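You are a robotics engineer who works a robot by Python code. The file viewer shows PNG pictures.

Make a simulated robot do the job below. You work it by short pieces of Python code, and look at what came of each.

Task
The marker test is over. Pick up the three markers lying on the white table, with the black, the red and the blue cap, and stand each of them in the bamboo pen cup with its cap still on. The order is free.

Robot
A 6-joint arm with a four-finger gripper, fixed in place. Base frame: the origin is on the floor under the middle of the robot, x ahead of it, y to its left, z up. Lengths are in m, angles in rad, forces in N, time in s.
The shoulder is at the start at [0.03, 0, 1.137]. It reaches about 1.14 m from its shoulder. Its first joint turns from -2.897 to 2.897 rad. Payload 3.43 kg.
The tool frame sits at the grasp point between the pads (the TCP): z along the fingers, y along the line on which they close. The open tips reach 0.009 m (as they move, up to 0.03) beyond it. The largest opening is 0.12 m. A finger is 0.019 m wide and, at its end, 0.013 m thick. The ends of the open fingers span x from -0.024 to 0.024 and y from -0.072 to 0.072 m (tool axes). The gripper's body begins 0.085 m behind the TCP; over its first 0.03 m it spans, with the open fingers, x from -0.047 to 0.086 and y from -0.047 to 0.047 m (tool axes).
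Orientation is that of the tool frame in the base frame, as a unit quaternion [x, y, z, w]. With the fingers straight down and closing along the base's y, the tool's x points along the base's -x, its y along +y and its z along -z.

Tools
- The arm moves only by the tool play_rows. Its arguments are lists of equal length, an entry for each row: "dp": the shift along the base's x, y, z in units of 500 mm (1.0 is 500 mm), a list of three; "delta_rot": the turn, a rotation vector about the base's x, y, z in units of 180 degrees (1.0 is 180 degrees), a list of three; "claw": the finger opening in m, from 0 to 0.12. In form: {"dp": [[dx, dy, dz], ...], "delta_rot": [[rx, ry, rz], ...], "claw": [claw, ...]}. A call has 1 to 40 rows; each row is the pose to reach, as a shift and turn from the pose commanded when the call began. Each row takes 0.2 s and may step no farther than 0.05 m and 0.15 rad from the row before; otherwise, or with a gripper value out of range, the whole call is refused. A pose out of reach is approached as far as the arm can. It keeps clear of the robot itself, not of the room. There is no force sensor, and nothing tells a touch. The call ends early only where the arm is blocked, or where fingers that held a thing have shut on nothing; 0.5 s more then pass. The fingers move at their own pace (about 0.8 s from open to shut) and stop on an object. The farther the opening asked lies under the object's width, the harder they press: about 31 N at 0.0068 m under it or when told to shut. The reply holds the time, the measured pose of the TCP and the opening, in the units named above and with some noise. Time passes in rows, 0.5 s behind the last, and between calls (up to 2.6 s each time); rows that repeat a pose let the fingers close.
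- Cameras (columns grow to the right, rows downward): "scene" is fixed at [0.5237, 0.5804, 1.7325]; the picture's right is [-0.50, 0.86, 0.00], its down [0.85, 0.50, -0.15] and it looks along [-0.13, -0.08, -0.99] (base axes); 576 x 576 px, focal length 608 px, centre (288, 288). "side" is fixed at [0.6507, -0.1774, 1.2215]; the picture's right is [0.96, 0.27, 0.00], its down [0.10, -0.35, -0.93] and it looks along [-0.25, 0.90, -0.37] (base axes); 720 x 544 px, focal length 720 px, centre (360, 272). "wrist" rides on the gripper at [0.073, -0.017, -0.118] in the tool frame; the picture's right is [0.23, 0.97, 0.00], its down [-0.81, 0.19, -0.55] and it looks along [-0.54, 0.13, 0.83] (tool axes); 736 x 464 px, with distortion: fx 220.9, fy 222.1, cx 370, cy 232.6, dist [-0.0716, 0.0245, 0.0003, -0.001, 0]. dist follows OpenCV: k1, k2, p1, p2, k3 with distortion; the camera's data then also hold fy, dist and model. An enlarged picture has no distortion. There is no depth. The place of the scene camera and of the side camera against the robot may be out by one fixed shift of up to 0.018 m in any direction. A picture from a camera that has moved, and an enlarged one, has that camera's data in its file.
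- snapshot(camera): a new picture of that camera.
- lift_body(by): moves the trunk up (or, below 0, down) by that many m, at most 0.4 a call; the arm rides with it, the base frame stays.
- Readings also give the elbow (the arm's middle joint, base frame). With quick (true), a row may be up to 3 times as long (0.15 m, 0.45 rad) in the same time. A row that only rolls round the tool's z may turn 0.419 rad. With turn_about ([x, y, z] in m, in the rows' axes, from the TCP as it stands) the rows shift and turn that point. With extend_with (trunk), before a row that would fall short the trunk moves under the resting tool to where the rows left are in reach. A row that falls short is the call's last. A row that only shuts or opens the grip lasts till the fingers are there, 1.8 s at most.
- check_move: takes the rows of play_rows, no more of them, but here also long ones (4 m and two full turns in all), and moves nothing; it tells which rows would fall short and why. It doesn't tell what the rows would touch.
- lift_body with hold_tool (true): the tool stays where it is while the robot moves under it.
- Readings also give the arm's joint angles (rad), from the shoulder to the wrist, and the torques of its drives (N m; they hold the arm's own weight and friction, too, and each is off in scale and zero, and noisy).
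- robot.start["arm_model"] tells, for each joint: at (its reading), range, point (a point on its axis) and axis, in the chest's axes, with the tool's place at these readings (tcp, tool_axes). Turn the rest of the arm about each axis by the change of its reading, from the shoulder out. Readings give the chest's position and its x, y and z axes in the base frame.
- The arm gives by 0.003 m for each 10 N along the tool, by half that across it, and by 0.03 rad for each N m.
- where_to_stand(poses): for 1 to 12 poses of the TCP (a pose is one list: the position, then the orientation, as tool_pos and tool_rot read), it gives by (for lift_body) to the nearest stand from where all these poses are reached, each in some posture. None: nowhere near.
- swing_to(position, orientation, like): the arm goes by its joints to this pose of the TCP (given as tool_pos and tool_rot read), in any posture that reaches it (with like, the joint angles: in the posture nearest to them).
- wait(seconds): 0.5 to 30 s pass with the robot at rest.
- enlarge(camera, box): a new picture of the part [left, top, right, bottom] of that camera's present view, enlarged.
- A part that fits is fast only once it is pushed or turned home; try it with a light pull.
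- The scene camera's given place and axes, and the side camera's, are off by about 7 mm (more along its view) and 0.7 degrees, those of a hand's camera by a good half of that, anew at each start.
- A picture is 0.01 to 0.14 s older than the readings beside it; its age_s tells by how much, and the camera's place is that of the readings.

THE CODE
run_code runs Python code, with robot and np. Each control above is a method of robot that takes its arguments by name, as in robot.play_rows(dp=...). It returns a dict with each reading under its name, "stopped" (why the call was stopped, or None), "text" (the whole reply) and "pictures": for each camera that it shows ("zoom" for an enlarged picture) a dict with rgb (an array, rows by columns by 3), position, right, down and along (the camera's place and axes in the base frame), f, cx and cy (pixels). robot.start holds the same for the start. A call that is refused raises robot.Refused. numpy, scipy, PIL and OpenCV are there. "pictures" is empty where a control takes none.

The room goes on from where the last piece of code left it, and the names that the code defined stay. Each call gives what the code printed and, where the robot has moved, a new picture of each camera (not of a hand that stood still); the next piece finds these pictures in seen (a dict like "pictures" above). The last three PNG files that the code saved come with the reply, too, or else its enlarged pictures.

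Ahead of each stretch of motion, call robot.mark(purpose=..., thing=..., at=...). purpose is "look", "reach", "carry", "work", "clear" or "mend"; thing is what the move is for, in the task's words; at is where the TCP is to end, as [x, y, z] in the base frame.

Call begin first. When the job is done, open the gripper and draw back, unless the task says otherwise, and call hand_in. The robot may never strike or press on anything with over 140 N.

Request:
begin()

```text
The code runs in /workdir/runs/start0.
clock: 0.0
tool_pos: [0.1803, 0.442, 1.105]
tool_rot: [0.0, 1.0, -0.001, -0.001]
opening: 0.1196
joint angles: [-1.241, 0.089, 0.0, 2.122, 0.0, 1.569, 1.241]
joint torques: [-0.5, -16.62, 0.46, -16.7, 0.14, 0.16, 0.02]
elbow: [0.0427, 0.0354, 1.5527]
trunk travel left (down, up): [-0.124, 0.416]
chest position: [0.0023, 0.0032, 1.1365]
chest axes: [[1.0, 0.0004, -0.0009], [-0.0004, 1.0, -0.0023], [0.0009, 0.0023, 1.0]]
at 0 s; pictures: scene, wrist, side
```

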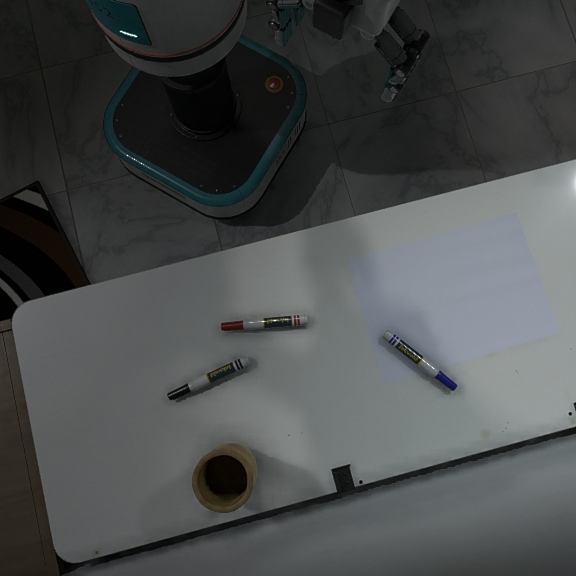

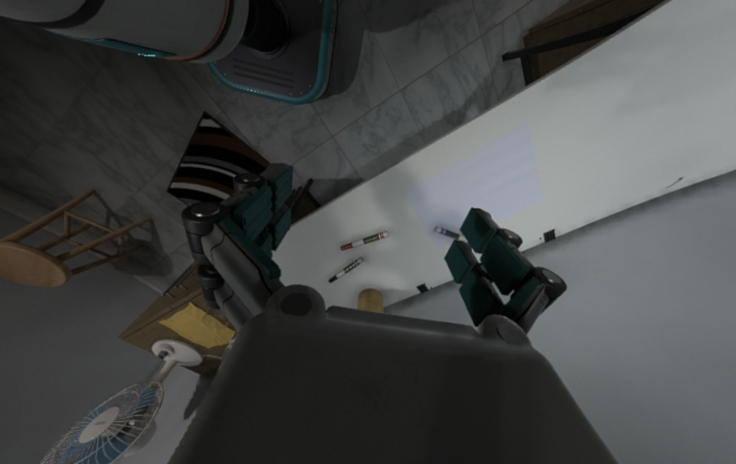

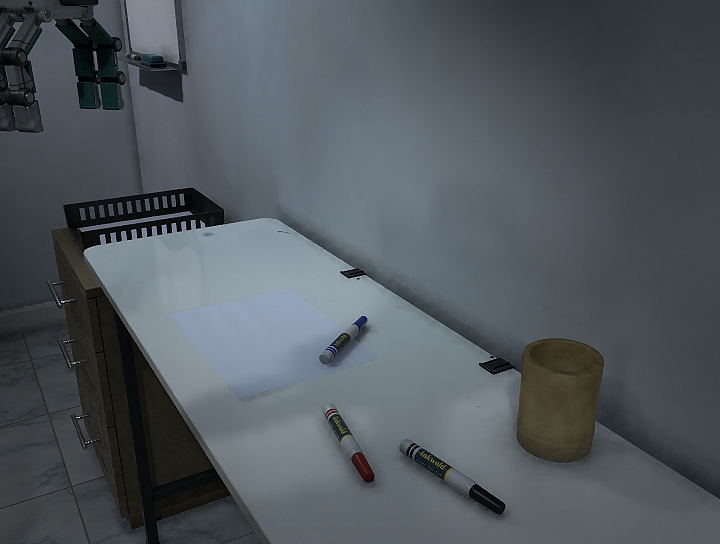

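```python
import json
print(robot.start.keys())
print(robot.start['arm_model'])
for k,p in robot.start['pictures'].items():
    print(k,{a:b for a,b in p.items() if a!='rgb'})
from PIL import Image
def save(p,n): Image.fromarray(np.asarray(p['rgb']).astype('uint8')).save(n)
Z={}
def zoom(cam,box,n,gain=1.0):
    r=robot.enlarge(camera=cam,box=box); p=r['pictures']['zoom']; Z[n]=p
    im=np.clip(np.asarray(p['rgb']).astype(float)*gain,0,255).astype('uint8')
    Image.fromarray(im).save(n+'.png'); print(n,im.shape,{a:b for a,b in p.items() if a!='rgb'}); return p
zoom('scene',[150,280,330,420],'sc1',1.6)
zoom('scene',[360,305,480,415],'sc2',1.6)
zoom('scene',[170,420,280,530],'sc3',1.8)
```

```text
dict_keys(['stopped', 'text', 'clock', 'tool_pos', 'tool_rot', 'opening', 'joint angles', 'joint torques', 'elbow', 'trunk travel left (down, up)', 'chest position', 'chest axes', 'pictures', 'arm_model'])
{'at': [-1.24128, 0.08901, 0.0, 2.12197, 0.00035, 1.56957, 1.24093], 'range': [[-2.86234, 2.86234], [-0.90757, 1.46608], [0.0, 0.0], [0.48869, 2.9147], [-2.86234, 2.86234], [-2.00713, 2.00713], [-3.00197, 3.00197]], 'point': [[0.0291, -0.0022, -0.1742], [0.029, -0.0026, 0.0008], [0.0324, 0.0076, 0.1251], [0.0405, 0.0315, 0.4152], [0.1466, 0.3415, 0.2149], [0.1789, 0.4361, 0.2151], [0.179, 0.4363, 0.1501]], 'axis': [[0.0009, 0.0023, -1.0], [0.0, 0.0, 0.0], [0.0, 0.0, 0.0], [0.0, 0.0, 0.0], [0.3235, 0.9462, 0.0024], [-0.9462, 0.3235, 0.0002], [0.001, 0.0036, -1.0]], 'slides': [False, False, False, False, False, False, False], 'tcp': [0.1792, 0.437, -0.0279], 'tool_axes': [[-1.0, -0.0004, -0.001], [-0.0004, 1.0, 0.0036], [0.001, 0.0036, -1.0]]}
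scene {'position': array([0.5237, 0.5804, 1.7325]), 'right': array([-0.5042,  0.8636,  0.    ]), 'down': array([ 0.8535,  0.4983, -0.1526]), 'along': array([-0.1318, -0.0769, -0.9883]), 'f': 608.1, 'cx': 288.0, 'cy': 288.0, 'age_s': 0.115}
wrist {'position': array([0.1079, 0.4253, 1.223 ]), 'right': array([-2.313e-01,  9.728e-01, -8.000e-04]), 'down': array([0.8111, 0.1933, 0.5519]), 'along': array([ 0.5372,  0.127 , -0.8339]), 'f': 220.9, 'cx': 370.0, 'cy': 232.6, 'fy': 222.1, 'dist': array([-0.0716,  0.0245,  0.0003, -0.001 ,  0.    ]), 'model': 'radial', 'age_s': 0.027}
side {'position': array([ 0.6507, -0.1774,  1.2215]), 'right': array([0.9639, 0.2664, 0.    ]), 'down': array([ 0.0976, -0.3531, -0.9305]), 'along': array([-0.2478,  0.8969, -0.3664]), 'f': 719.6, 'cx': 360.0, 'cy': 272.0, 'age_s': 0.108}
sc1 (576, 576, 3) {'position': array([0.5237, 0.5804, 1.7325]), 'right': array([-0.5042,  0.8636,  0.    ]), 'down': array([ 0.8535,  0.4983, -0.1526]), 'along': array([-0.1318, -0.0769, -0.9883]), 'f': 1945.8, 'cx': 441.6, 'cy': 89.6, 'age_s': 0.115}
sc2 (576, 576, 3) {'position': array([0.5237, 0.5804, 1.7325]), 'right': array([-0.5042,  0.8636,  0.    ]), 'down': array([ 0.8535,  0.4983, -0.1526]), 'along': array([-0.1318, -0.0769, -0.9883]), 'f': 2918.6, 'cx': -345.6, 'cy': -57.6, 'age_s': 0.115}
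sc3 (576, 576, 3) {'position': array([0.5237, 0.5804, 1.7325]), 'right': array([-0.5042,  0.8636,  0.    ]), 'down': array([ 0.8535,  0.4983, -0.1526]), 'along': array([-0.1318, -0.0769, -0.9883]), 'f': 3184.0, 'cx': 617.9, 'cy': -691.2, 'age_s': 0.115}
at 0 s; pictures: sc1.png, sc2.png, sc3.png
```

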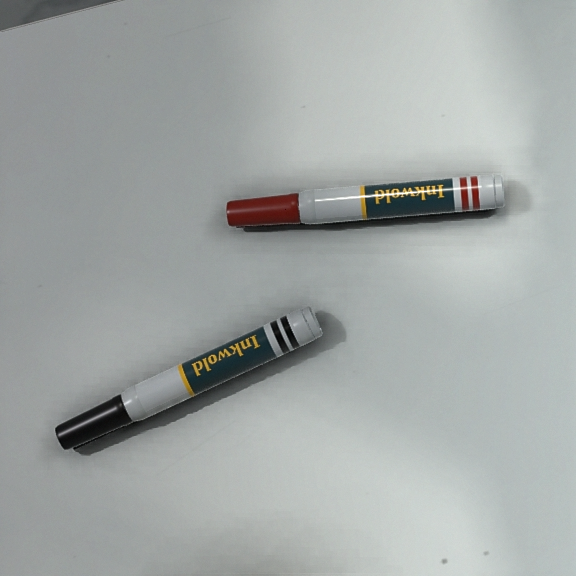

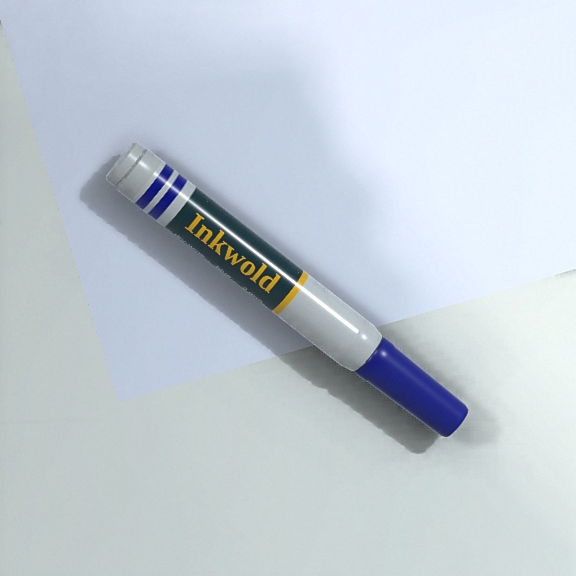

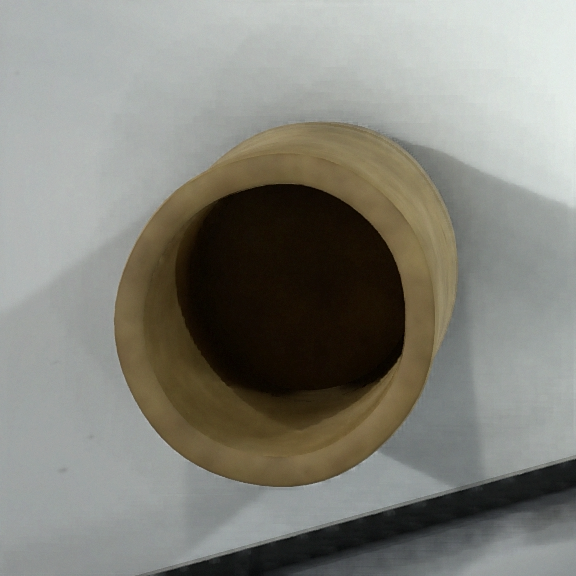

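```python
zoom('side',[300,380,520,530],'sd1',1.7)
zoom('side',[290,295,410,385],'sd2',1.7)
zoom('side',[470,325,650,475],'sd3',1.9)
```

```text
sd1 (544, 720, 3) {'position': array([ 0.6507, -0.1774,  1.2215]), 'right': array([0.9639, 0.2664, 0.    ]), 'down': array([ 0.0976, -0.3531, -0.9305]), 'along': array([-0.2478,  0.8969, -0.3664]), 'f': 2355.1, 'cx': 196.4, 'cy': -326.9, 'age_s': 0.108}
sd2 (544, 720, 3) {'position': array([ 0.6507, -0.1774,  1.2215]), 'right': array([0.9639, 0.2664, 0.    ]), 'down': array([ 0.0976, -0.3531, -0.9305]), 'along': array([-0.2478,  0.8969, -0.3664]), 'f': 4317.6, 'cx': 420.0, 'cy': -136.0, 'age_s': 0.108}
sd3 (544, 720, 3) {'position': array([ 0.6507, -0.1774,  1.2215]), 'right': array([0.9639, 0.2664, 0.    ]), 'down': array([ 0.0976, -0.3531, -0.9305]), 'along': array([-0.2478,  0.8969, -0.3664]), 'f': 2609.8, 'cx': -365.3, 'cy': -192.2, 'age_s': 0.108}
at 0 s; pictures: sd1.png, sd2.png, sd3.png
```

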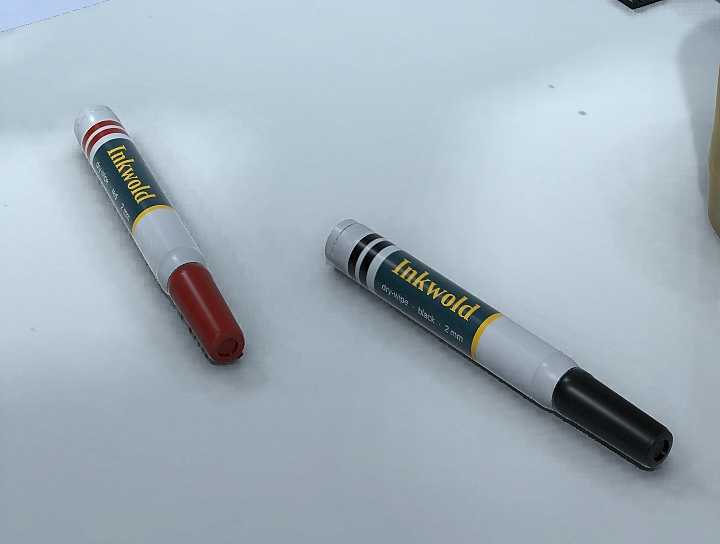

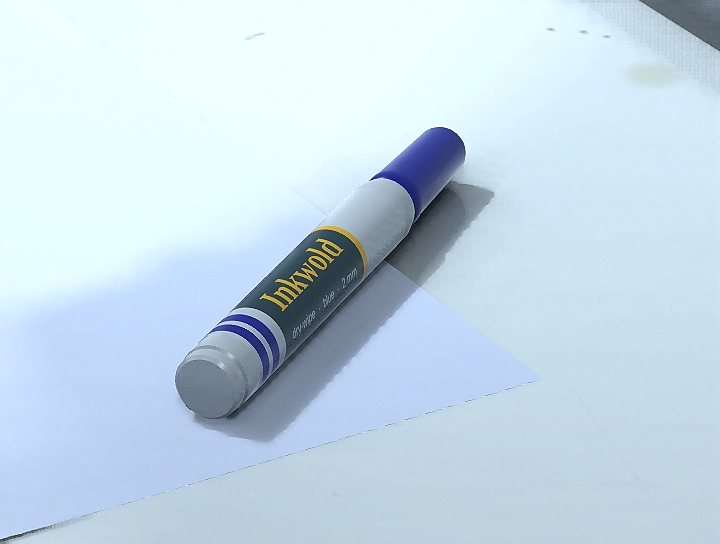

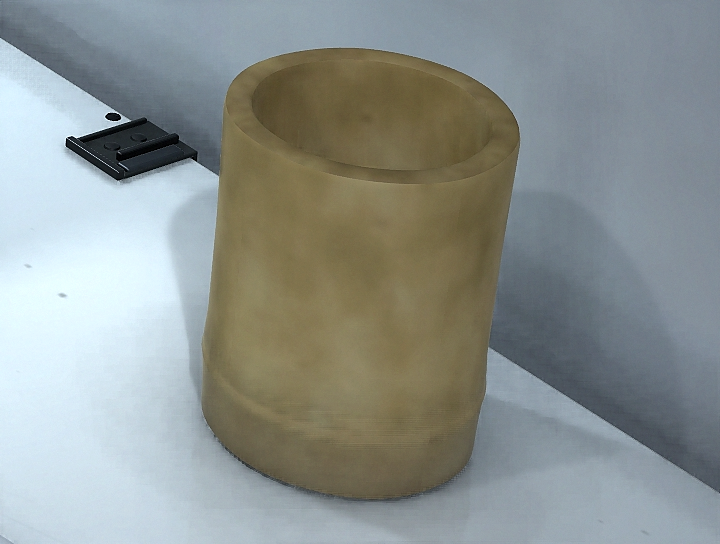

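```python
def ray(p,uv):
    d=np.array(p['along'])+np.array(p['right'])*(uv[0]-p['cx'])/p['f']+np.array(p['down'])*(uv[1]-p['cy'])/p.get('fy',p['f'])
    return np.array(p['position']),d/np.linalg.norm(d)
def tri(*obs):
    A=np.zeros((3,3));b=np.zeros(3);R=[]
    for p,uv in obs:
        o,d=ray(p,uv);M=np.eye(3)-np.outer(d,d);A+=M;b+=M@o;R.append((o,M))
    x=np.linalg.solve(A,b);return x,[round(float(np.linalg.norm(M@(x-o))),4) for o,M in R]
def onz(p,uv,z):
    o,d=ray(p,uv);return o+d*(z-o[2])/d[2]
def proj(p,x):
    v=np.array(x)-p['position'];z=v@p['along'];return np.array([p['cx']+p['f']*(v@p['right'])/z,p['cy']+p.get('fy',p['f'])*(v@p['down'])/z])
np.set_printoptions(precision=4,suppress=True)
P={'red_cap':[('sc1',(227,213)),('sd1',(228,347))],'red_end':[('sc1',(503,190)),('sd1',(92,121))],
'blk_cap':[('sc1',(59,438)),('sd1',(661,449))],'blk_end':[('sc1',(316,320)),('sd1',(338,241))],
'blu_cap':[('sc2',(457,422)),('sd2',(445,146))],'blu_end':[('sc2',(120,161)),('sd2',(204,388))],
'paper':[('sc2',(120,400)),('sd2',(540,379))],
'cup':[('sc3',(275,320)),('sd3',(372,114))],
'dot1':[('sc1',(444,561)),('sd1',(582,113))],'dot2':[('sc1',(486,553)),('sd1',(551,87))]}
for k,v in P.items(): print(k,*tri(*[(Z[a],b) for a,b in v]))
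zoom('wrist',[315,215,415,315],'w1',1.8)
zoom('wrist',[400,190,500,260],'w2',1.8)
zoom('side',[0,0,200,150],'sd4',1.8)
```

```text
red_cap [0.4966 0.4387 0.7345] [0.0052, 0.0052]
red_end [0.4138 0.5549 0.7354] [0.0063, 0.0063]
blk_cap [0.6369 0.4254 0.7355] [0.0047, 0.0047]
blk_end [0.5195 0.5062 0.7344] [0.0061, 0.0061]
blu_cap [0.3894 0.8174 0.7363] [0.0065, 0.0065]
blu_end [0.3691 0.6767 0.7347] [0.0068, 0.0068]
paper [0.4398 0.7173 0.7266] [0.0061, 0.0061]
cup [0.6848 0.5701 0.8407] [0.0053, 0.0053]
dot1 [0.5908 0.6236 0.7276] [0.0058, 0.0058]
dot2 [0.5767 0.6399 0.7274] [0.0059, 0.0059]
w1 (461, 736, 3) {'position': array([0.1079, 0.4253, 1.223 ]), 'right': array([-0.2313,  0.9728, -0.0008]), 'down': array([0.8111, 0.1933, 0.5519]), 'along': array([ 0.5372,  0.127 , -0.8339]), 'f': 1012.6, 'cx': 391.0, 'cy': 80.4, 'age_s': 0.027}
w2 (461, 736, 3) {'position': array([0.1079, 0.4253, 1.223 ]), 'right': array([-0.2313,  0.9728, -0.0008]), 'down': array([0.8111, 0.1933, 0.5519]), 'along': array([ 0.5372,  0.127 , -0.8339]), 'f': 1423.5, 'cx': -159.4, 'cy': 280.8, 'age_s': 0.027}
sd4 (544, 720, 3) {'position': array([ 0.6507, -0.1774,  1.2215]), 'right': array([0.9639, 0.2664, 0.    ]), 'down': array([ 0.0976, -0.3531, -0.9305]), 'along': array([-0.2478,  0.8969, -0.3664]), 'f': 2590.6, 'cx': 1296.0, 'cy': 979.2, 'age_s': 0.108}
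at 0 s; pictures: w1.png, w2.png, sd4.png
```

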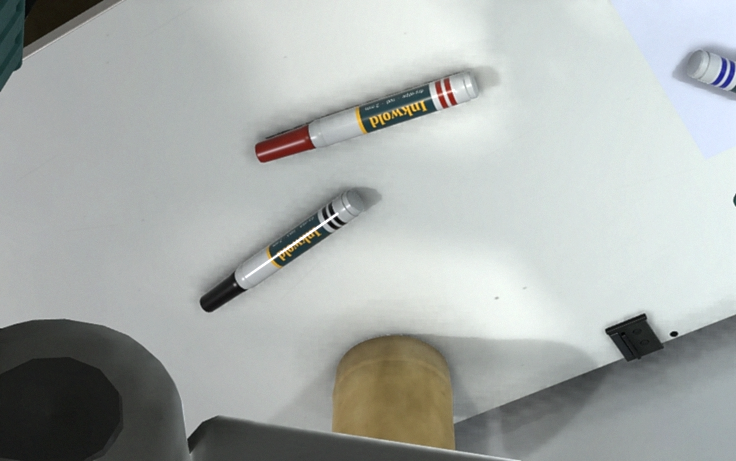

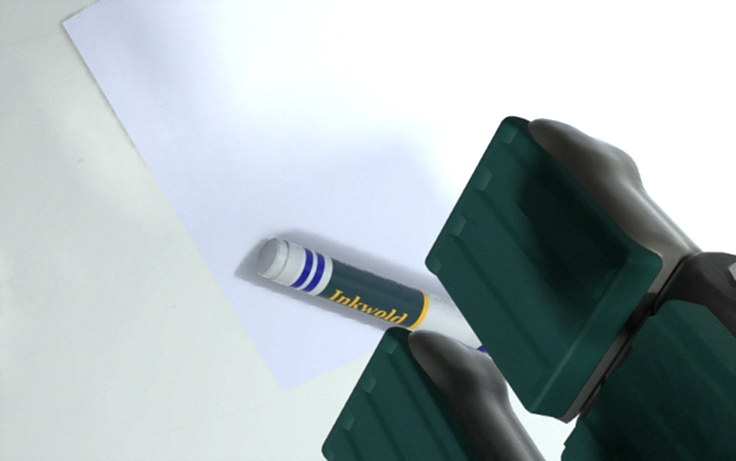

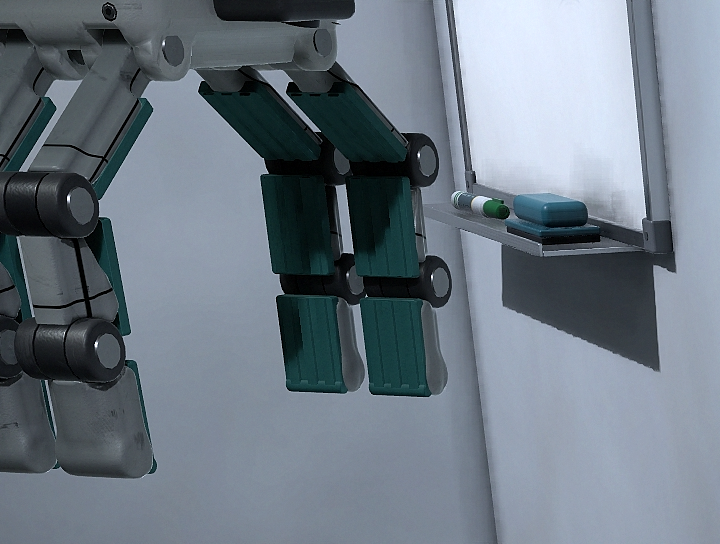

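```python
def gam(p,n,g=0.5,scale=1):
    im=(np.asarray(p['rgb']).astype(float)/255)**g*255
    I=Image.fromarray(im.astype('uint8'))
    if scale!=1: I=I.resize((int(I.width*scale),int(I.height*scale)),Image.BICUBIC)
    I.save(n+'.png')
def zg(cam,box,n,g=0.6,avg=1):
    ims=[]
    for i in range(avg):
        p=robot.enlarge(camera=cam,box=box)['pictures']['zoom']; ims.append(np.asarray(p['rgb']).astype(float))
    p=dict(p);p['rgb']=np.mean(ims,0);Z[n]=p;gam(p,n,g);return p
zg('scene',[177,430,273,526],'sc4',0.4,3)
zg('scene',[255,0,435,110],'sc5',0.5)
zg('wrist',[160,130,600,380],'w3',0.5)
for uv in [(65,562),(300,500),(576,428),(80,572),(576,441),(20,302),(576,160),(13,320),(55,550)]:
    print(uv,onz(robot.start['pictures']['scene'],uv,0.727))
```

```text
(65, 562) [0.94   0.4196 0.727 ]
(300, 500) [0.6741 0.6903 0.727 ]
(576, 428) [0.3527 1.0194 0.727 ]
(80, 572) [0.9406 0.4479 0.727 ]
(576, 441) [0.3711 1.0284 0.727 ]
(20, 302) [0.6353 0.1282 0.727 ]
(576, 160) [-0.0549  0.8193  0.727 ]
(13, 320) [0.6661 0.1351 0.727 ]
(55, 550) [0.9331 0.3962 0.727 ]
at 0 s; pictures: sc4.png, sc5.png, w3.png
```

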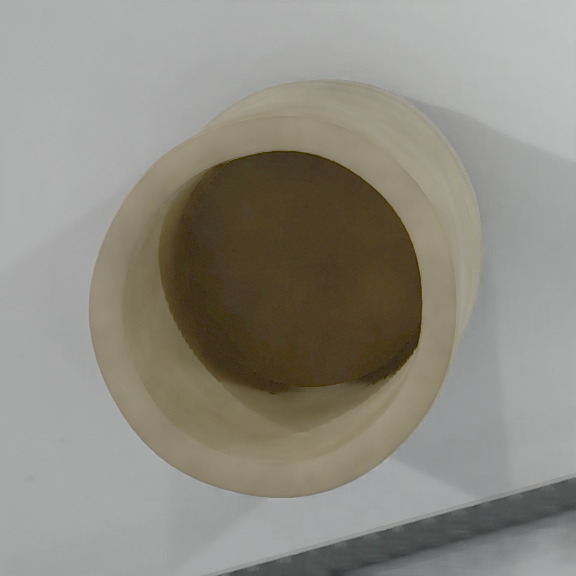

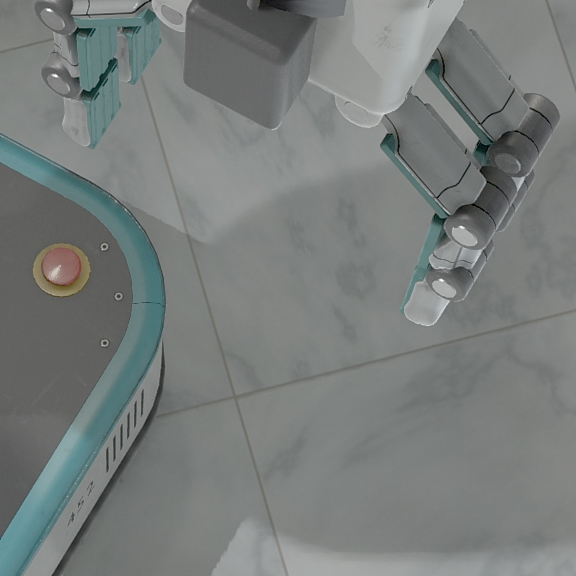

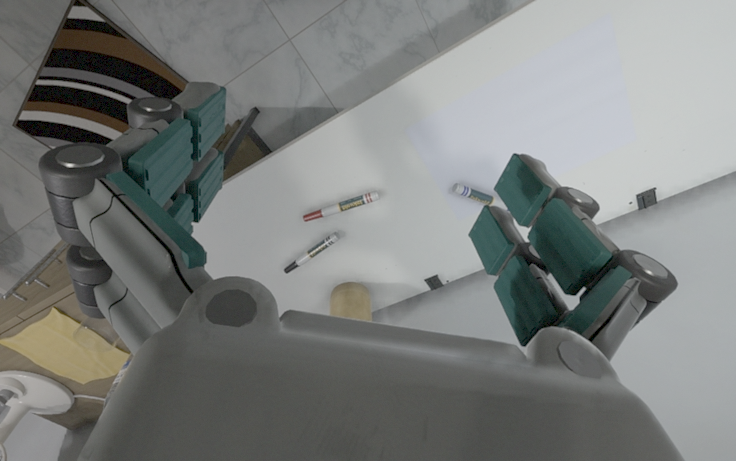

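```python
from scipy.spatial.transform import Rotation as Rot, Slerp
from scipy.optimize import least_squares
S=robot.start
p0=np.array(S['tool_pos']);R0=Rot.from_quat(S['tool_rot'])
TOOL={'w1':(p0,R0),'w2':(p0,R0),'w3':(p0,R0)}
def camof(n): return 'scene' if n.startswith('sc') else 'side' if n.startswith('sd') else 'wrist'
CAL={'scene':np.zeros(6),'side':np.zeros(6),'wrist':np.zeros(6)}
def C(n,cal=None):
    cal=cal or CAL;p=Z[n];c=cal[camof(n)];q={k:p[k] for k in ('f','cx','cy')}
    t,r=c[:3],c[3:]
    if camof(n)=='wrist':
        R=TOOL[n][1];t=R.apply(t);r=R.apply(r)
    dR=Rot.from_rotvec(r);q['position']=p['position']+t
    for k in('right','down','along'):q[k]=dR.apply(p[k])
    return q
P['red_cap'].append(('w1',(257,153)));P['red_end'].append(('w1',(474,85)))
P['blk_cap'].append(('w1',(204,305)));P['blk_end'].append(('w1',(357,200)))
P['blu_end']+= [('w2',(268,258))];P['paper'].append(('w2',(283,391)))
P['dot1'].append(('w1',(497,298)));P['dot2'].append(('w1',(525,288)))
K=[('sd4',(287,390),p0+R0.apply([.024,.06,.009])),('sd4',(343,393),p0+R0.apply([.005,.06,.009])),('sd4',(369,393),p0+R0.apply([-.005,.06,.009])),('sd4',(430,396),p0+R0.apply([-.024,.06,.009])),('sd4',(157,473),p0+R0.apply([-.024,-.06,.009])),
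('sc5',(94,149),p0+R0.apply([-.024,-.06,.009])),('sc5',(402,312),p0+R0.apply([-.024,.06,.009])),
('w2',(506,115),p0+R0.apply([.024,.06,.009])),('w2',(424,265),p0+R0.apply([.005,.06,.009])),('w2',(388,328),p0+R0.apply([-.005,.06,.009])),('w2',(320,453),p0+R0.apply([-.024,.06,.009])),
('w3',(226,87),p0+R0.apply([.024,-.06,.009])),('w3',(222,186),p0+R0.apply([-.024,-.06,.009]))]
for n,uv,x in K: print(n,uv,proj(C(n),x))
FLAT={'paper':0,'dot1':0,'dot2':0,**{k:0.0092 for k in P if k[:3] in('red','blk','blu')}}
def BA(verbose=True):
    global CAL,X,ZT
    names=list(P)
    def unpack(v): return {'scene':v[0:6],'side':v[6:12],'wrist':v[12:18]},v[18:21],v[21],dict(zip(names,v[22:].reshape(-1,3)))
    def res(v):
        cal,sh,zt,X=unpack(v);r=[];cs={}
        def cc(n):
            if n not in cs: cs[n]=C(n,cal)
            return cs[n]
        for c in('scene','side'): r+=list((cal[c][:3]-sh)/0.005)+list(cal[c][3:]/0.008)
        r+=list(sh/0.008)+list(cal['wrist'][:3]/0.003)+list(cal['wrist'][3:]/0.005)
        def e(n,uv,x,s):
            q=cc(n);d=(x-q['position'])@q['along'];return list((proj(q,x)-uv)/q['f']*d/s)
        for k in names:
            for n,uv in P[k]: r+=e(n,uv,X[k],0.001 if n[0]=='w' else 0.0007)
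            if k in FLAT: r.append((X[k][2]-zt-FLAT[k])/0.0007)
        for n,uv,x in K: r+=e(n,uv,x,0.001)
        return np.array(r)
    v0=np.concatenate([np.zeros(21),[0.727]]+[tri(*[(Z[a],b) for a,b in P[k]])[0] for k in names])
    s=least_squares(res,v0,x_scale=0.01);CAL,sh,ZT,X=unpack(s.x)
    cov=np.linalg.inv(s.jac.T@s.jac);sd=np.sqrt(np.diag(cov))
    print('cost',s.cost,len(s.fun),'max',abs(s.fun).max(),'ZT',ZT,sd[21]);print(CAL)
    for i,k in enumerate(names): print(k,X[k],sd[22+3*i:25+3*i])
BA()
```

```text
sd4 (287, 390) [311.5923 408.7013]
sd4 (343, 393) [366.9789 411.5694]
sd4 (369, 393) [396.4008 413.093 ]
sd4 (430, 396) [452.8253 416.0148]
sd4 (157, 473) [189.0524 489.7306]
sc5 (94, 149) [ 76.39   143.7331]
sc5 (402, 312) [373.7027 305.2866]
w2 (506, 115) [478.6081 119.3988]
w2 (424, 265) [394.439  274.4671]
w2 (388, 328) [354.5398 347.9749]
w2 (320, 453) [285.8015 474.6144]
w3 (226, 87) [202.0559  84.8653]
w3 (222, 186) [201.6013 192.8258]
cost 15.285528456216658 112 max 2.139817041922197 ZT 0.7282251045149082 0.0027801663968531087
{'scene': array([-0.0018, -0.0032, -0.0131, -0.0114,  0.0028,  0.0003]), 'side': array([ 0.0009,  0.0018, -0.0048, -0.0034,  0.0021, -0.0063]), 'wrist': array([ 0.0011, -0.0064, -0.0061,  0.001 , -0.0036, -0.0028])}
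red_cap [0.4977 0.4274 0.7373] [0.002  0.0016 0.0028]
red_end [0.4167 0.5423 0.7377] [0.0017 0.0017 0.0027]
blk_cap [0.6359 0.4135 0.7375] [0.0027 0.0019 0.0029]
blk_end [0.5204 0.4941 0.7369] [0.0021 0.0018 0.0028]
blu_cap [0.3934 0.8005 0.7376] [0.0019 0.0031 0.0029]
blu_end [0.3732 0.6622 0.7373] [0.0017 0.0022 0.0028]
paper [0.4427 0.7017 0.7282] [0.002  0.0025 0.0028]
cup [0.6837 0.5573 0.839 ] [0.0029 0.0021 0.0024]
dot1 [0.5909 0.6095 0.7284] [0.0026 0.0023 0.0029]
dot2 [0.5771 0.6255 0.7283] [0.0025 0.0023 0.0029]
at 0 s; pictures: none, as the robot has not moved
```

```python
from PIL import ImageDraw
def circ(c,r,n=90):
    a=np.linspace(0,2*np.pi,n);return np.array(c)+r*np.c_[np.cos(a),np.sin(a),0*a]
def fitc(n,pts,z):
    q=np.array([onz(C(n),u,z)[:2] for u in pts]);s=least_squares(lambda v:np.linalg.norm(q-v[:2],axis=1)-v[2],[*q.mean(0),.04]);return s.x,abs(s.fun).max()
zc=X['cup'][2]
print('outer',fitc('sc4',[(89,310),(280,497),(456,300),(275,116),(140,437),(400,448),(140,181)],zc))
print('inner',fitc('sc4',[(123,310),(275,462),(422,305),(280,151),(380,197),(190,178)],zc))
for z in (0.73,0.735,0.74,0.745,0.75,0.76):
    print(z,[round(float(np.linalg.norm(onz(C('sc4'),u,z)[:2]-X['cup'][:2])),4) for u in [(159,250),(164,212),(165,290),(310,387),(340,383)]])
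def overlay(n,curves,out,g=0.6):
    I=Image.fromarray(((np.asarray(Z[n]['rgb'])/255.)**g*255).astype('uint8'));d=ImageDraw.Draw(I);q=C(n)
    for cv,col in curves:
        for x in cv:
            u=proj(q,x);d.ellipse([u[0]-1,u[1]-1,u[0]+1,u[1]+1],fill=col)
    I.save(out+'.png')
c=X['cup']
cv=[(circ(c,.0435),'red'),(circ(c,.0355),'red'),(circ([c[0],c[1],ZT],.0435),'blue'),(circ([c[0],c[1],ZT+.01],.0355),'green')]
overlay('sc4',cv,'o1',.4);overlay('sd3',cv,'o2')
def Rdown(az):  # fingers down, tool -x along azimuth az
    d=np.array([np.cos(az),np.sin(az),0]);x=-d;z=np.array([0,0,-1.]);return Rot.from_matrix(np.c_[x,np.cross(z,x),z])
def Rplace(psi,up=(0,0,1)):
    x=np.array(up,float);x/=np.linalg.norm(x);z=np.array([np.cos(psi),np.sin(psi),0]);z-=x*(z@x);z/=np.linalg.norm(z);return Rot.from_matrix(np.c_[x,np.cross(z,x),z])
cur=[p0.copy(),R0]
def torows(poses,base=None):
    b=base or cur
    return dict(dp=[((p-b[0])/0.5).tolist() for p,R,g in poses],delta_rot=[((R*b[1].inv()).as_rotvec()/np.pi).tolist() for p,R,g in poses],claw=[float(g) for p,R,g in poses])
for m,psi in(('red',100),('blk',100),('blu',-10),('blu',100)):
    d=X[m+'_cap']-X[m+'_end'];L=np.linalg.norm(d);d/=L;az=np.arctan2(d[1],d[0]);g=X[m+'_end']+d*0.016;g[2]=ZT+.033
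    Rg=Rdown(az);Rp=Rplace(np.radians(psi));pp=c+[0,0,.03]-Rp.apply([0,0,.023])
    print(m,L,np.degrees(az),g,np.degrees((Rp*Rg.inv()).magnitude()))
    print(robot.check_move(**torows([(g+[0,0,.08],Rg,.05),(g,Rg,.05),(g+[0,0,.1],Rg,.05),(pp+[0,0,.12],Rp,.05),(pp,Rp,.05)]))['text'])
```

```text
outer (array([0.6835, 0.5575, 0.0427]), np.float64(0.0006141498746390223))
inner (array([0.6836, 0.5571, 0.0348]), np.float64(5.206119396349712e-05))
0.73 [0.0424, 0.042, 0.0423, 0.0363, 0.0357]
0.735 [0.0417, 0.0415, 0.0414, 0.0355, 0.0349]
0.74 [0.041, 0.0409, 0.0406, 0.0346, 0.0342]
0.745 [0.0403, 0.0403, 0.0397, 0.0337, 0.0335]
0.75 [0.0396, 0.0398, 0.0389, 0.0329, 0.0328]
0.76 [0.0382, 0.0388, 0.0372, 0.0312, 0.0314]
red 0.14058843473219967 -54.839171288706765 [0.4259 0.5292 0.7612] 92.71919164887657
would fall short: row 1, 2, 3, 4, 5 (row 1: the arm would meet the robot's body; short by 0.236 m and 0.611 rad; the last pose is in reach with the trunk moved by -0.05 m; with extend_with the robot looks for a place from which the rows are in reach)
blk 0.14077120389304912 -34.92634842800583 [0.5336 0.4849 0.7612] 98.44739949578609
would fall short: row 5 (row 5: joint 2 at its end (1 is at the shoulder); short by 0.015 m and 0.0 rad; the last pose is in reach with the trunk moved by -0.05 m; with extend_with the robot looks for a place from which the rows are in reach)
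blu 0.13982271377794678 81.68024071760614 [0.3755 0.678  0.7612] 119.03470056545989
would fall short: row 1, 2, 3, 4, 5 (row 1: the arm would meet the robot's body; short by 0.312 m and 1.1 rad; another posture of the arm reaches the last pose; with extend_with the robot looks for a place from which the rows are in reach)
blu 0.13982271377794678 81.68024071760614 [0.3755 0.678  0.7612] 167.0736880341557
would fall short: row 1, 2, 3, 4, 5 (row 1: the arm would meet the robot's body; short by 0.312 m and 1.1 rad; the last pose is in reach with the trunk moved by -0.05 m; with extend_with the robot looks for a place from which the rows are in reach)
at 0 s; pictures: scene, wrist, side, o1.png, o2.png
```

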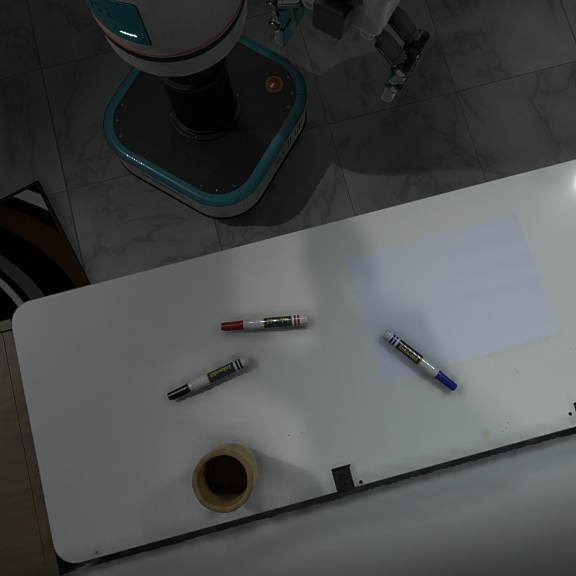

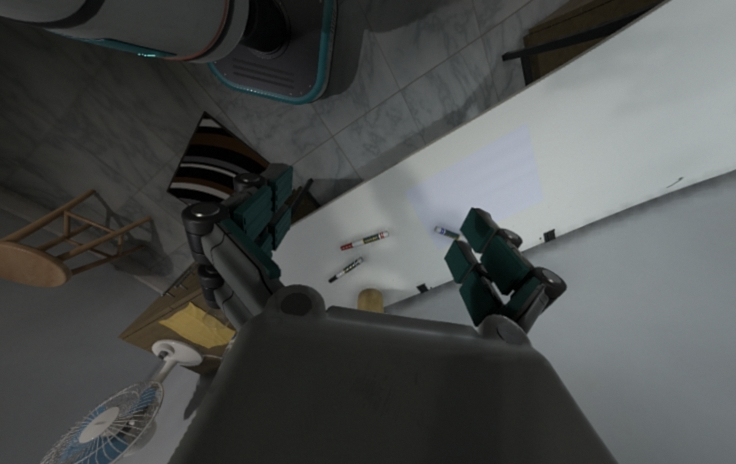

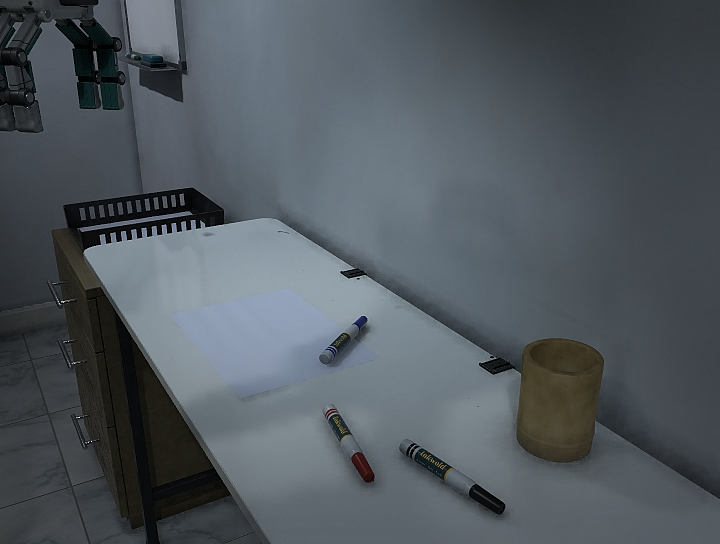

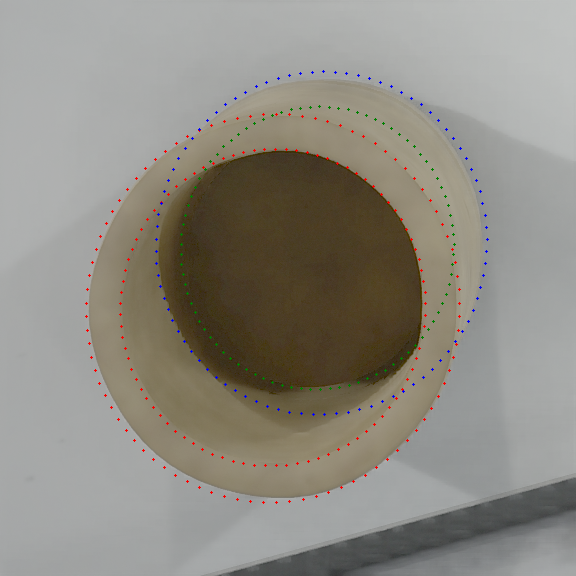

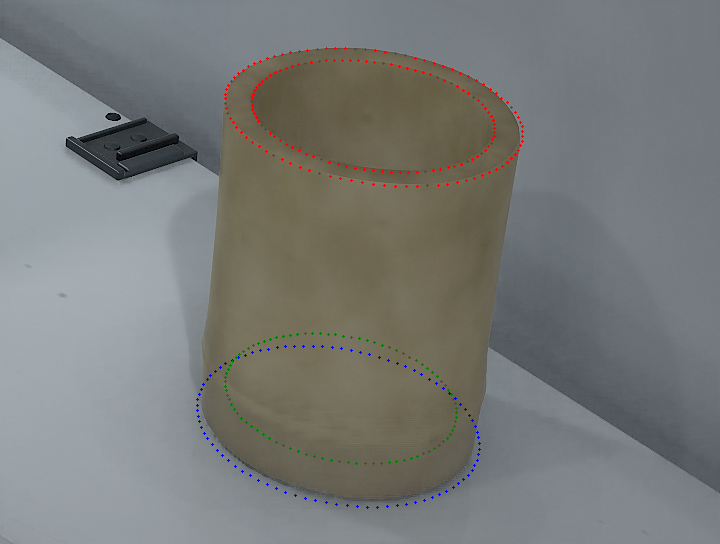

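```python
from scipy.interpolate import PchipInterpolator
def seg(a,b,n,ease=False):
    sl=Slerp([0,1],Rot.concatenate([a[1],b[1]]));out=[]
    for i in range(1,n+1):
        t=i/n
        if ease:t=t*t*(3-2*t)
        out.append((a[0]+(b[0]-a[0])*t,sl(t),a[2]+(b[2]-a[2])*t))
    return out
G={}
for m in('red','blk','blu'):
    d=X[m+'_cap']-X[m+'_end'];d/=np.linalg.norm(d);az=np.arctan2(d[1],d[0]);g=X[m+'_end']+d*0.016;g[2]=ZT+.033;G[m]=(g,Rdown(az))
    print(m,robot.check_move(**torows(seg((p0,R0,.12),(g+[0,0,.06],Rdown(az),.05),16)))['text'])
poses=[list(g)+list(R.as_quat()) for g,R in G.values()]
for psi in(100,-10):
    Rp=Rplace(np.radians(psi));pp=c+[0,0,.03]-Rp.apply([0,0,.023]);poses.append(list(pp)+list(Rp.as_quat()))
print(robot.where_to_stand(poses=[[float(a) for a in q] for q in poses])['text'])
AM=S['arm_model'];ax=np.array(AM['axis']);pt=np.array(AM['point']);ax[1]=ax[3]=ax[5];q0=np.array(AM['at'])
def fk(q,chest):
    R=Rot.identity();t=np.zeros(3);J=[]
    for i in range(7):
        J.append(R.apply(pt[i])+t+chest)
        if i==2: continue
        r=Rot.from_rotvec(ax[i]*(q[i]-q0[i]));t=t+R.apply(pt[i]-r.apply(pt[i]));R=R*r
    return R.apply(AM['tcp'])+t+chest,R*Rot.from_matrix(np.array(AM['tool_axes']).T),J
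def ik(p,R,q,chest):
    def f(v):
        a,b,_=fk(v,chest);return np.r_[a-p,0.3*(b*R.inv()).as_rotvec(),1e-4*(v-q)]
    return least_squares(f,q).x
ch=np.array(S['chest position'])+[0,0,-.11]
for m,psi in(('red',100),('blk',100),('blu',-10),('blu',100)):
    g,Rg=G[m];Rp=Rplace(np.radians(psi));pp=c+[0,0,.03]-Rp.apply([0,0,.023]);q=q0.copy();print(m,psi)
    for a in seg((p0,R0,0),(g,Rg,0),6): q=ik(a[0],a[1],q,ch)
    print(q)
    for a in seg((g+[0,0,.1],Rg,0),(pp+[0,0,.12],Rp,0),6)+[(pp,Rp,0)]:
        q=ik(a[0],a[1],q,ch);J=fk(q,ch)[2];print(q.round(2),J[3].round(2),J[5].round(2))
```

```text
red would fall short: row 6, 7, 8, 9, 10, 11, 12, 13, 14, 15, 16 (row 6: the arm would meet the robot's body; short by 0.012 m and 0.035 rad; another posture of the arm reaches the last pose; with extend_with the robot looks for a place from which the rows are in reach)
blk every row is in reach
blu would fall short: row 4, 5, 6, 7, 8, 9, 10, 11, 12, 13, 14, 15, 16 (row 4: the arm would meet the robot's body; short by 0.011 m and 0.035 rad; another posture of the arm reaches the last pose; with extend_with the robot looks for a place from which the rows are in reach)
by: -0.1
red 100
[-0.9294  0.8164 -0.      1.6694 -0.0007  1.2984  1.8868]
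[-0.8   0.65 -0.    1.65  0.24  1.37  1.77] [0.21 0.18 1.36] [0.49 0.47 1.12]
[-0.67  0.68  0.    1.63  0.51  1.33  1.66] [0.23 0.16 1.35] [0.55 0.42 1.11]
[-0.57  0.73  0.    1.58  0.79  1.32  1.56] [0.27 0.15 1.34] [0.61 0.37 1.1 ]
[-0.48  0.82  0.    1.5   1.06  1.33  1.49] [0.3  0.14 1.31] [0.66 0.33 1.07]
[-0.43  0.92  0.    1.41  1.33  1.35  1.46] [0.33 0.14 1.28] [0.7  0.3  1.03]
[-0.4   1.04  0.    1.29  1.6   1.35  1.45] [0.36 0.14 1.24] [0.73 0.3  0.99]
[-0.4   1.23  0.    1.22  1.62  1.35  1.32] [0.39 0.15 1.17] [0.73 0.3  0.87]
blk 100
[-0.767   0.8883  0.      1.536  -0.001   1.3598  1.377 ]
[-0.66  0.77  0.    1.47  0.26  1.51  1.36] [0.26 0.18 1.33] [0.59 0.44 1.12]
[-0.57  0.8   0.    1.42  0.53  1.51  1.37] [0.28 0.16 1.32] [0.64 0.39 1.11]
[-0.49  0.85  0.    1.38  0.8   1.5   1.39] [0.31 0.15 1.3 ] [0.68 0.35 1.09]
[-0.44  0.91  0.    1.34  1.06  1.47  1.42] [0.33 0.14 1.28] [0.71 0.32 1.07]
[-0.41  0.97  0.    1.31  1.33  1.42  1.44] [0.35 0.14 1.26] [0.72 0.3  1.03]
[-0.4   1.04  0.    1.29  1.6   1.35  1.45] [0.36 0.14 1.24] [0.73 0.3  0.99]
[-0.4   1.23  0.    1.22  1.62  1.35  1.32] [0.39 0.15 1.17] [0.73 0.3  0.87]
blu -10
[-1.1004  1.0208 -0.      1.289  -0.0002  1.4744 -0.3251]
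[-1.12  0.96 -0.    1.13 -0.27  1.79 -0.55] [0.18 0.31 1.27] [0.38 0.71 1.12]
[-1.13  1.01 -0.    1.06 -0.56  1.85 -0.82] [0.18 0.32 1.25] [0.37 0.73 1.11]
[-1.13  1.03 -0.    1.08 -0.84  1.78 -1.07] [0.18 0.32 1.24] [0.37 0.73 1.09]
[-1.12  1.01 -0.    1.18 -1.1   1.62 -1.24] [0.19 0.32 1.25] [0.38 0.7  1.06]
[-1.07  0.98 -0.    1.32 -1.36  1.41 -1.34] [0.2  0.3  1.26] [0.39 0.66 1.02]
[-1.    0.95 -0.    1.46 -1.65  1.18 -1.36] [0.22 0.28 1.27] [0.42 0.6  0.99]
[-1.    1.15 -0.    1.39 -1.71  1.19 -1.21] [0.24 0.32 1.2 ] [0.42 0.6  0.87]
blu 100
[-1.1004  1.0208 -0.      1.289  -0.0002  1.4744 -0.3251]
[-0.93  1.   -0.    1.08  0.32  1.85 -0.08] [0.24 0.28 1.25] [0.51 0.64 1.11]
[-0.77  1.11 -0.    0.93  0.66  2.    0.27] [0.3  0.26 1.21] [0.62 0.58 1.09]
[-0.64  1.18 -0.    0.86  1.    1.98  0.65] [0.34 0.23 1.19] [0.71 0.5  1.06]
[-0.53  1.19 -0.    0.93  1.27  1.84  0.97] [0.36 0.2  1.18] [0.75 0.42 1.02]
[-0.45  1.13 -0.    1.1   1.46  1.62  1.22] [0.37 0.16 1.2 ] [0.75 0.35 0.99]
[-0.4   1.04 -0.    1.29  1.6   1.35  1.45] [0.36 0.14 1.24] [0.73 0.3  0.99]
[-0.4   1.23 -0.    1.22  1.62  1.35  1.32] [0.39 0.15 1.17] [0.73 0.3  0.87]
at 0 s; pictures: scene, wrist, side
```

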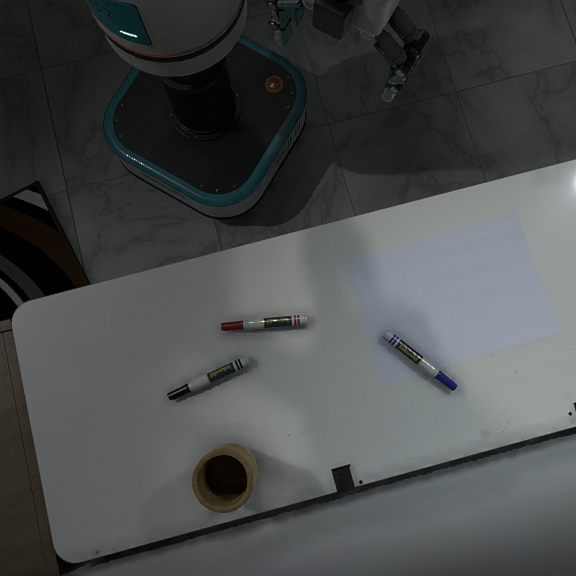

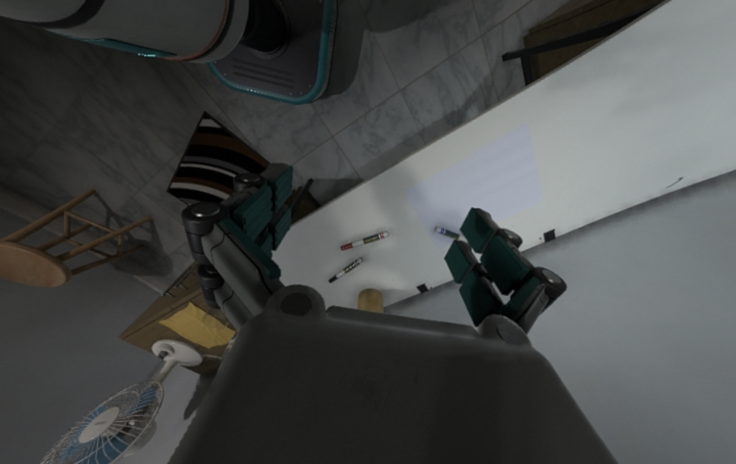

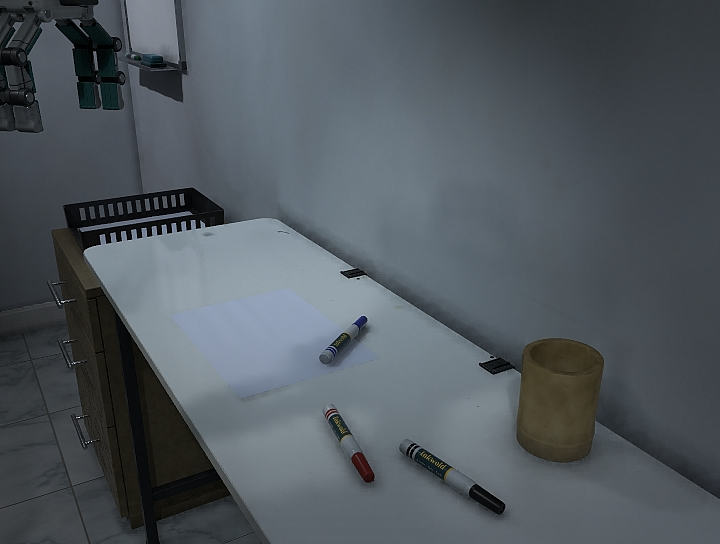

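```python
ch0=np.array(S['chest position'])
for m in('red','blk','blu'):
    g,Rg=G[m]
    for dz in(0.06,0.12,0.16,0.22):
        path=seg((p0,R0,.12),(g+[0,0,dz],Rg,.05),16)
        t=robot.check_move(**torows(path))['text']
        import re
        k=re.search(r'\(row (\d+)',t);q=None
        if k:
            a=path[int(k.group(1))-1];q=ik(a[0],a[1],q0,ch0).round(3)
        print(m,dz,t[:20],t[t.find('('):][:90],q)
```

```text
red 0.06 would fall short: ro (row 6: the arm would meet the robot's body; short by 0.012 m and 0.035 rad; another postu [-1.1    0.381  0.     2.033  0.001  1.372  1.459]
red 0.12 would fall short: ro (row 7: the arm would meet the robot's body; short by 0.007 m and 0.017 rad; another postu [-1.079  0.393 -0.     1.994  0.001  1.399  1.498]
red 0.16 would fall short: ro (row 9: the arm would meet the robot's body; short by 0.02 m and 0.052 rad; another postur [-1.041  0.449  0.     1.927  0.     1.409  1.579]
red 0.22 every row is in reac h None
blk 0.06 every row is in reac h None
blk 0.12 every row is in reac h None
blk 0.16 every row is in reac h None
blk 0.22 every row is in reac h None
blu 0.06 would fall short: ro (row 4: the arm would meet the robot's body; short by 0.011 m and 0.035 rad; another postu [-1.194  0.344  0.     1.993  0.001  1.45   0.838]
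blu 0.12 would fall short: ro (row 5: the arm would meet the robot's body; short by 0.024 m and 0.087 rad; another postu [-1.183  0.381  0.     1.94   0.     1.465  0.738]
blu 0.16 would fall short: ro (row 5: the arm would meet the robot's body; short by 0.017 m and 0.07 rad; another postur [-1.183  0.365  0.     1.931  0.     1.49   0.738]
blu 0.22 would fall short: ro (row 5: the arm would meet the robot's body; short by 0.004 m and 0.017 rad; another postu [-1.183  0.343  0.     1.915  0.     1.528  0.738]
at 0 s; pictures: scene, wrist, side
```

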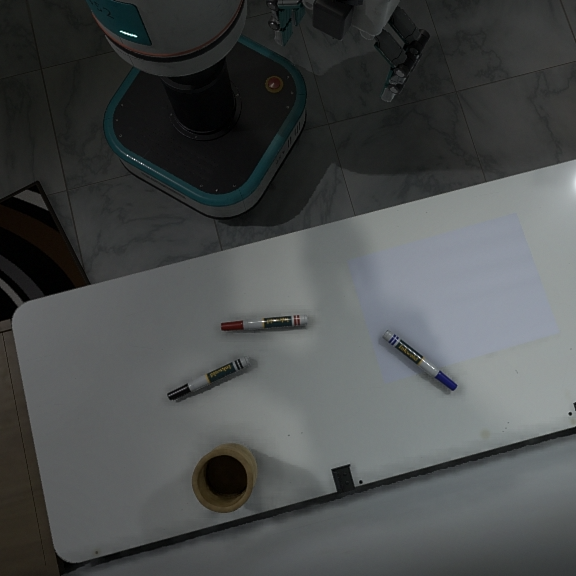

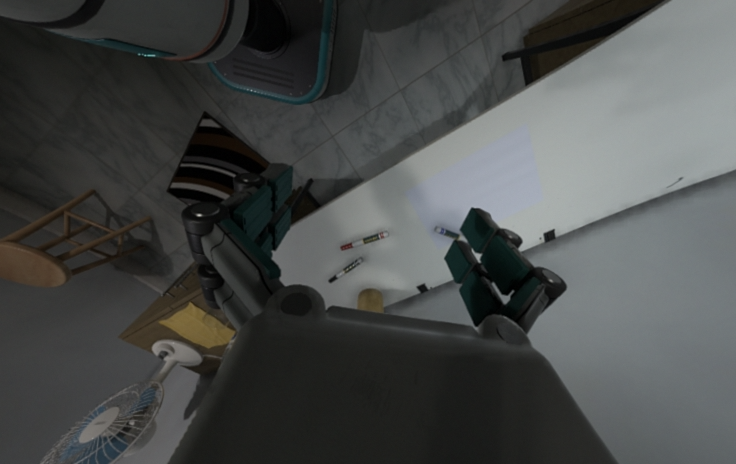

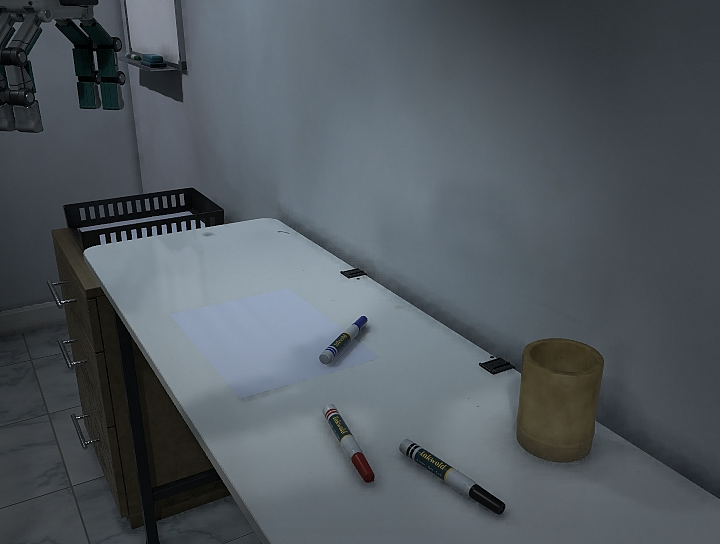

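```python
def probe(qs):
    path=[(*fk(q,ch0)[:2],.05) for q in qs]
    t=robot.check_move(**torows(path))['text'];k=re.search(r'\(row (\d+)',t)
    return (qs[int(k.group(1))-1].round(2),t[t.find('('):][:60]) if k else 'ok'
for j2 in(0.4,0.5,0.6,0.7,0.8,0.9,1.0,1.1,1.2,1.3):
    qa=q0.copy();qa[0]=-.7
    qb=qa.copy();qb[1]=j2;qb[3]=1.35;qb[5]=3.78-j2-1.35 if j2>0.5 else 1.8
    qs=[q0+(qa-q0)*t for t in np.linspace(.25,1,4)]+[qa+(qb-qa)*t for t in np.linspace(.1,1,10)]
    for j1 in np.arange(-.74,-1.5,-.04):
        q=qb.copy();q[0]=j1;qs.append(q)
    print(j2,probe(qs))
zg('scene',[60,0,340,230],'sc6',0.5);zg('wrist',[0,0,360,200],'w4',0.5)
```

```text
0.4 (array([-1.02,  0.4 ,  0.  ,  1.35,  0.  ,  1.8 ,  1.24]), "(row 22: the arm would meet the robot's body; short by 0.006")
0.5 (array([-1.06,  0.5 ,  0.  ,  1.35,  0.  ,  1.8 ,  1.24]), "(row 23: the arm would meet the robot's body; short by 0.014")
0.6 (array([-1.14,  0.6 ,  0.  ,  1.35,  0.  ,  1.83,  1.24]), "(row 25: the arm would meet the robot's body; short by 0.023")
0.7 (array([-1.46,  0.7 ,  0.  ,  1.35,  0.  ,  1.73,  1.24]), "(row 33: the arm would meet the robot's body; short by 0.023")
0.8 ok
0.9 ok
1.0 ok
1.1 ok
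1.2 ok
1.3 ok
at 0 s; pictures: scene, wrist, side, sc6.png, w4.png
```

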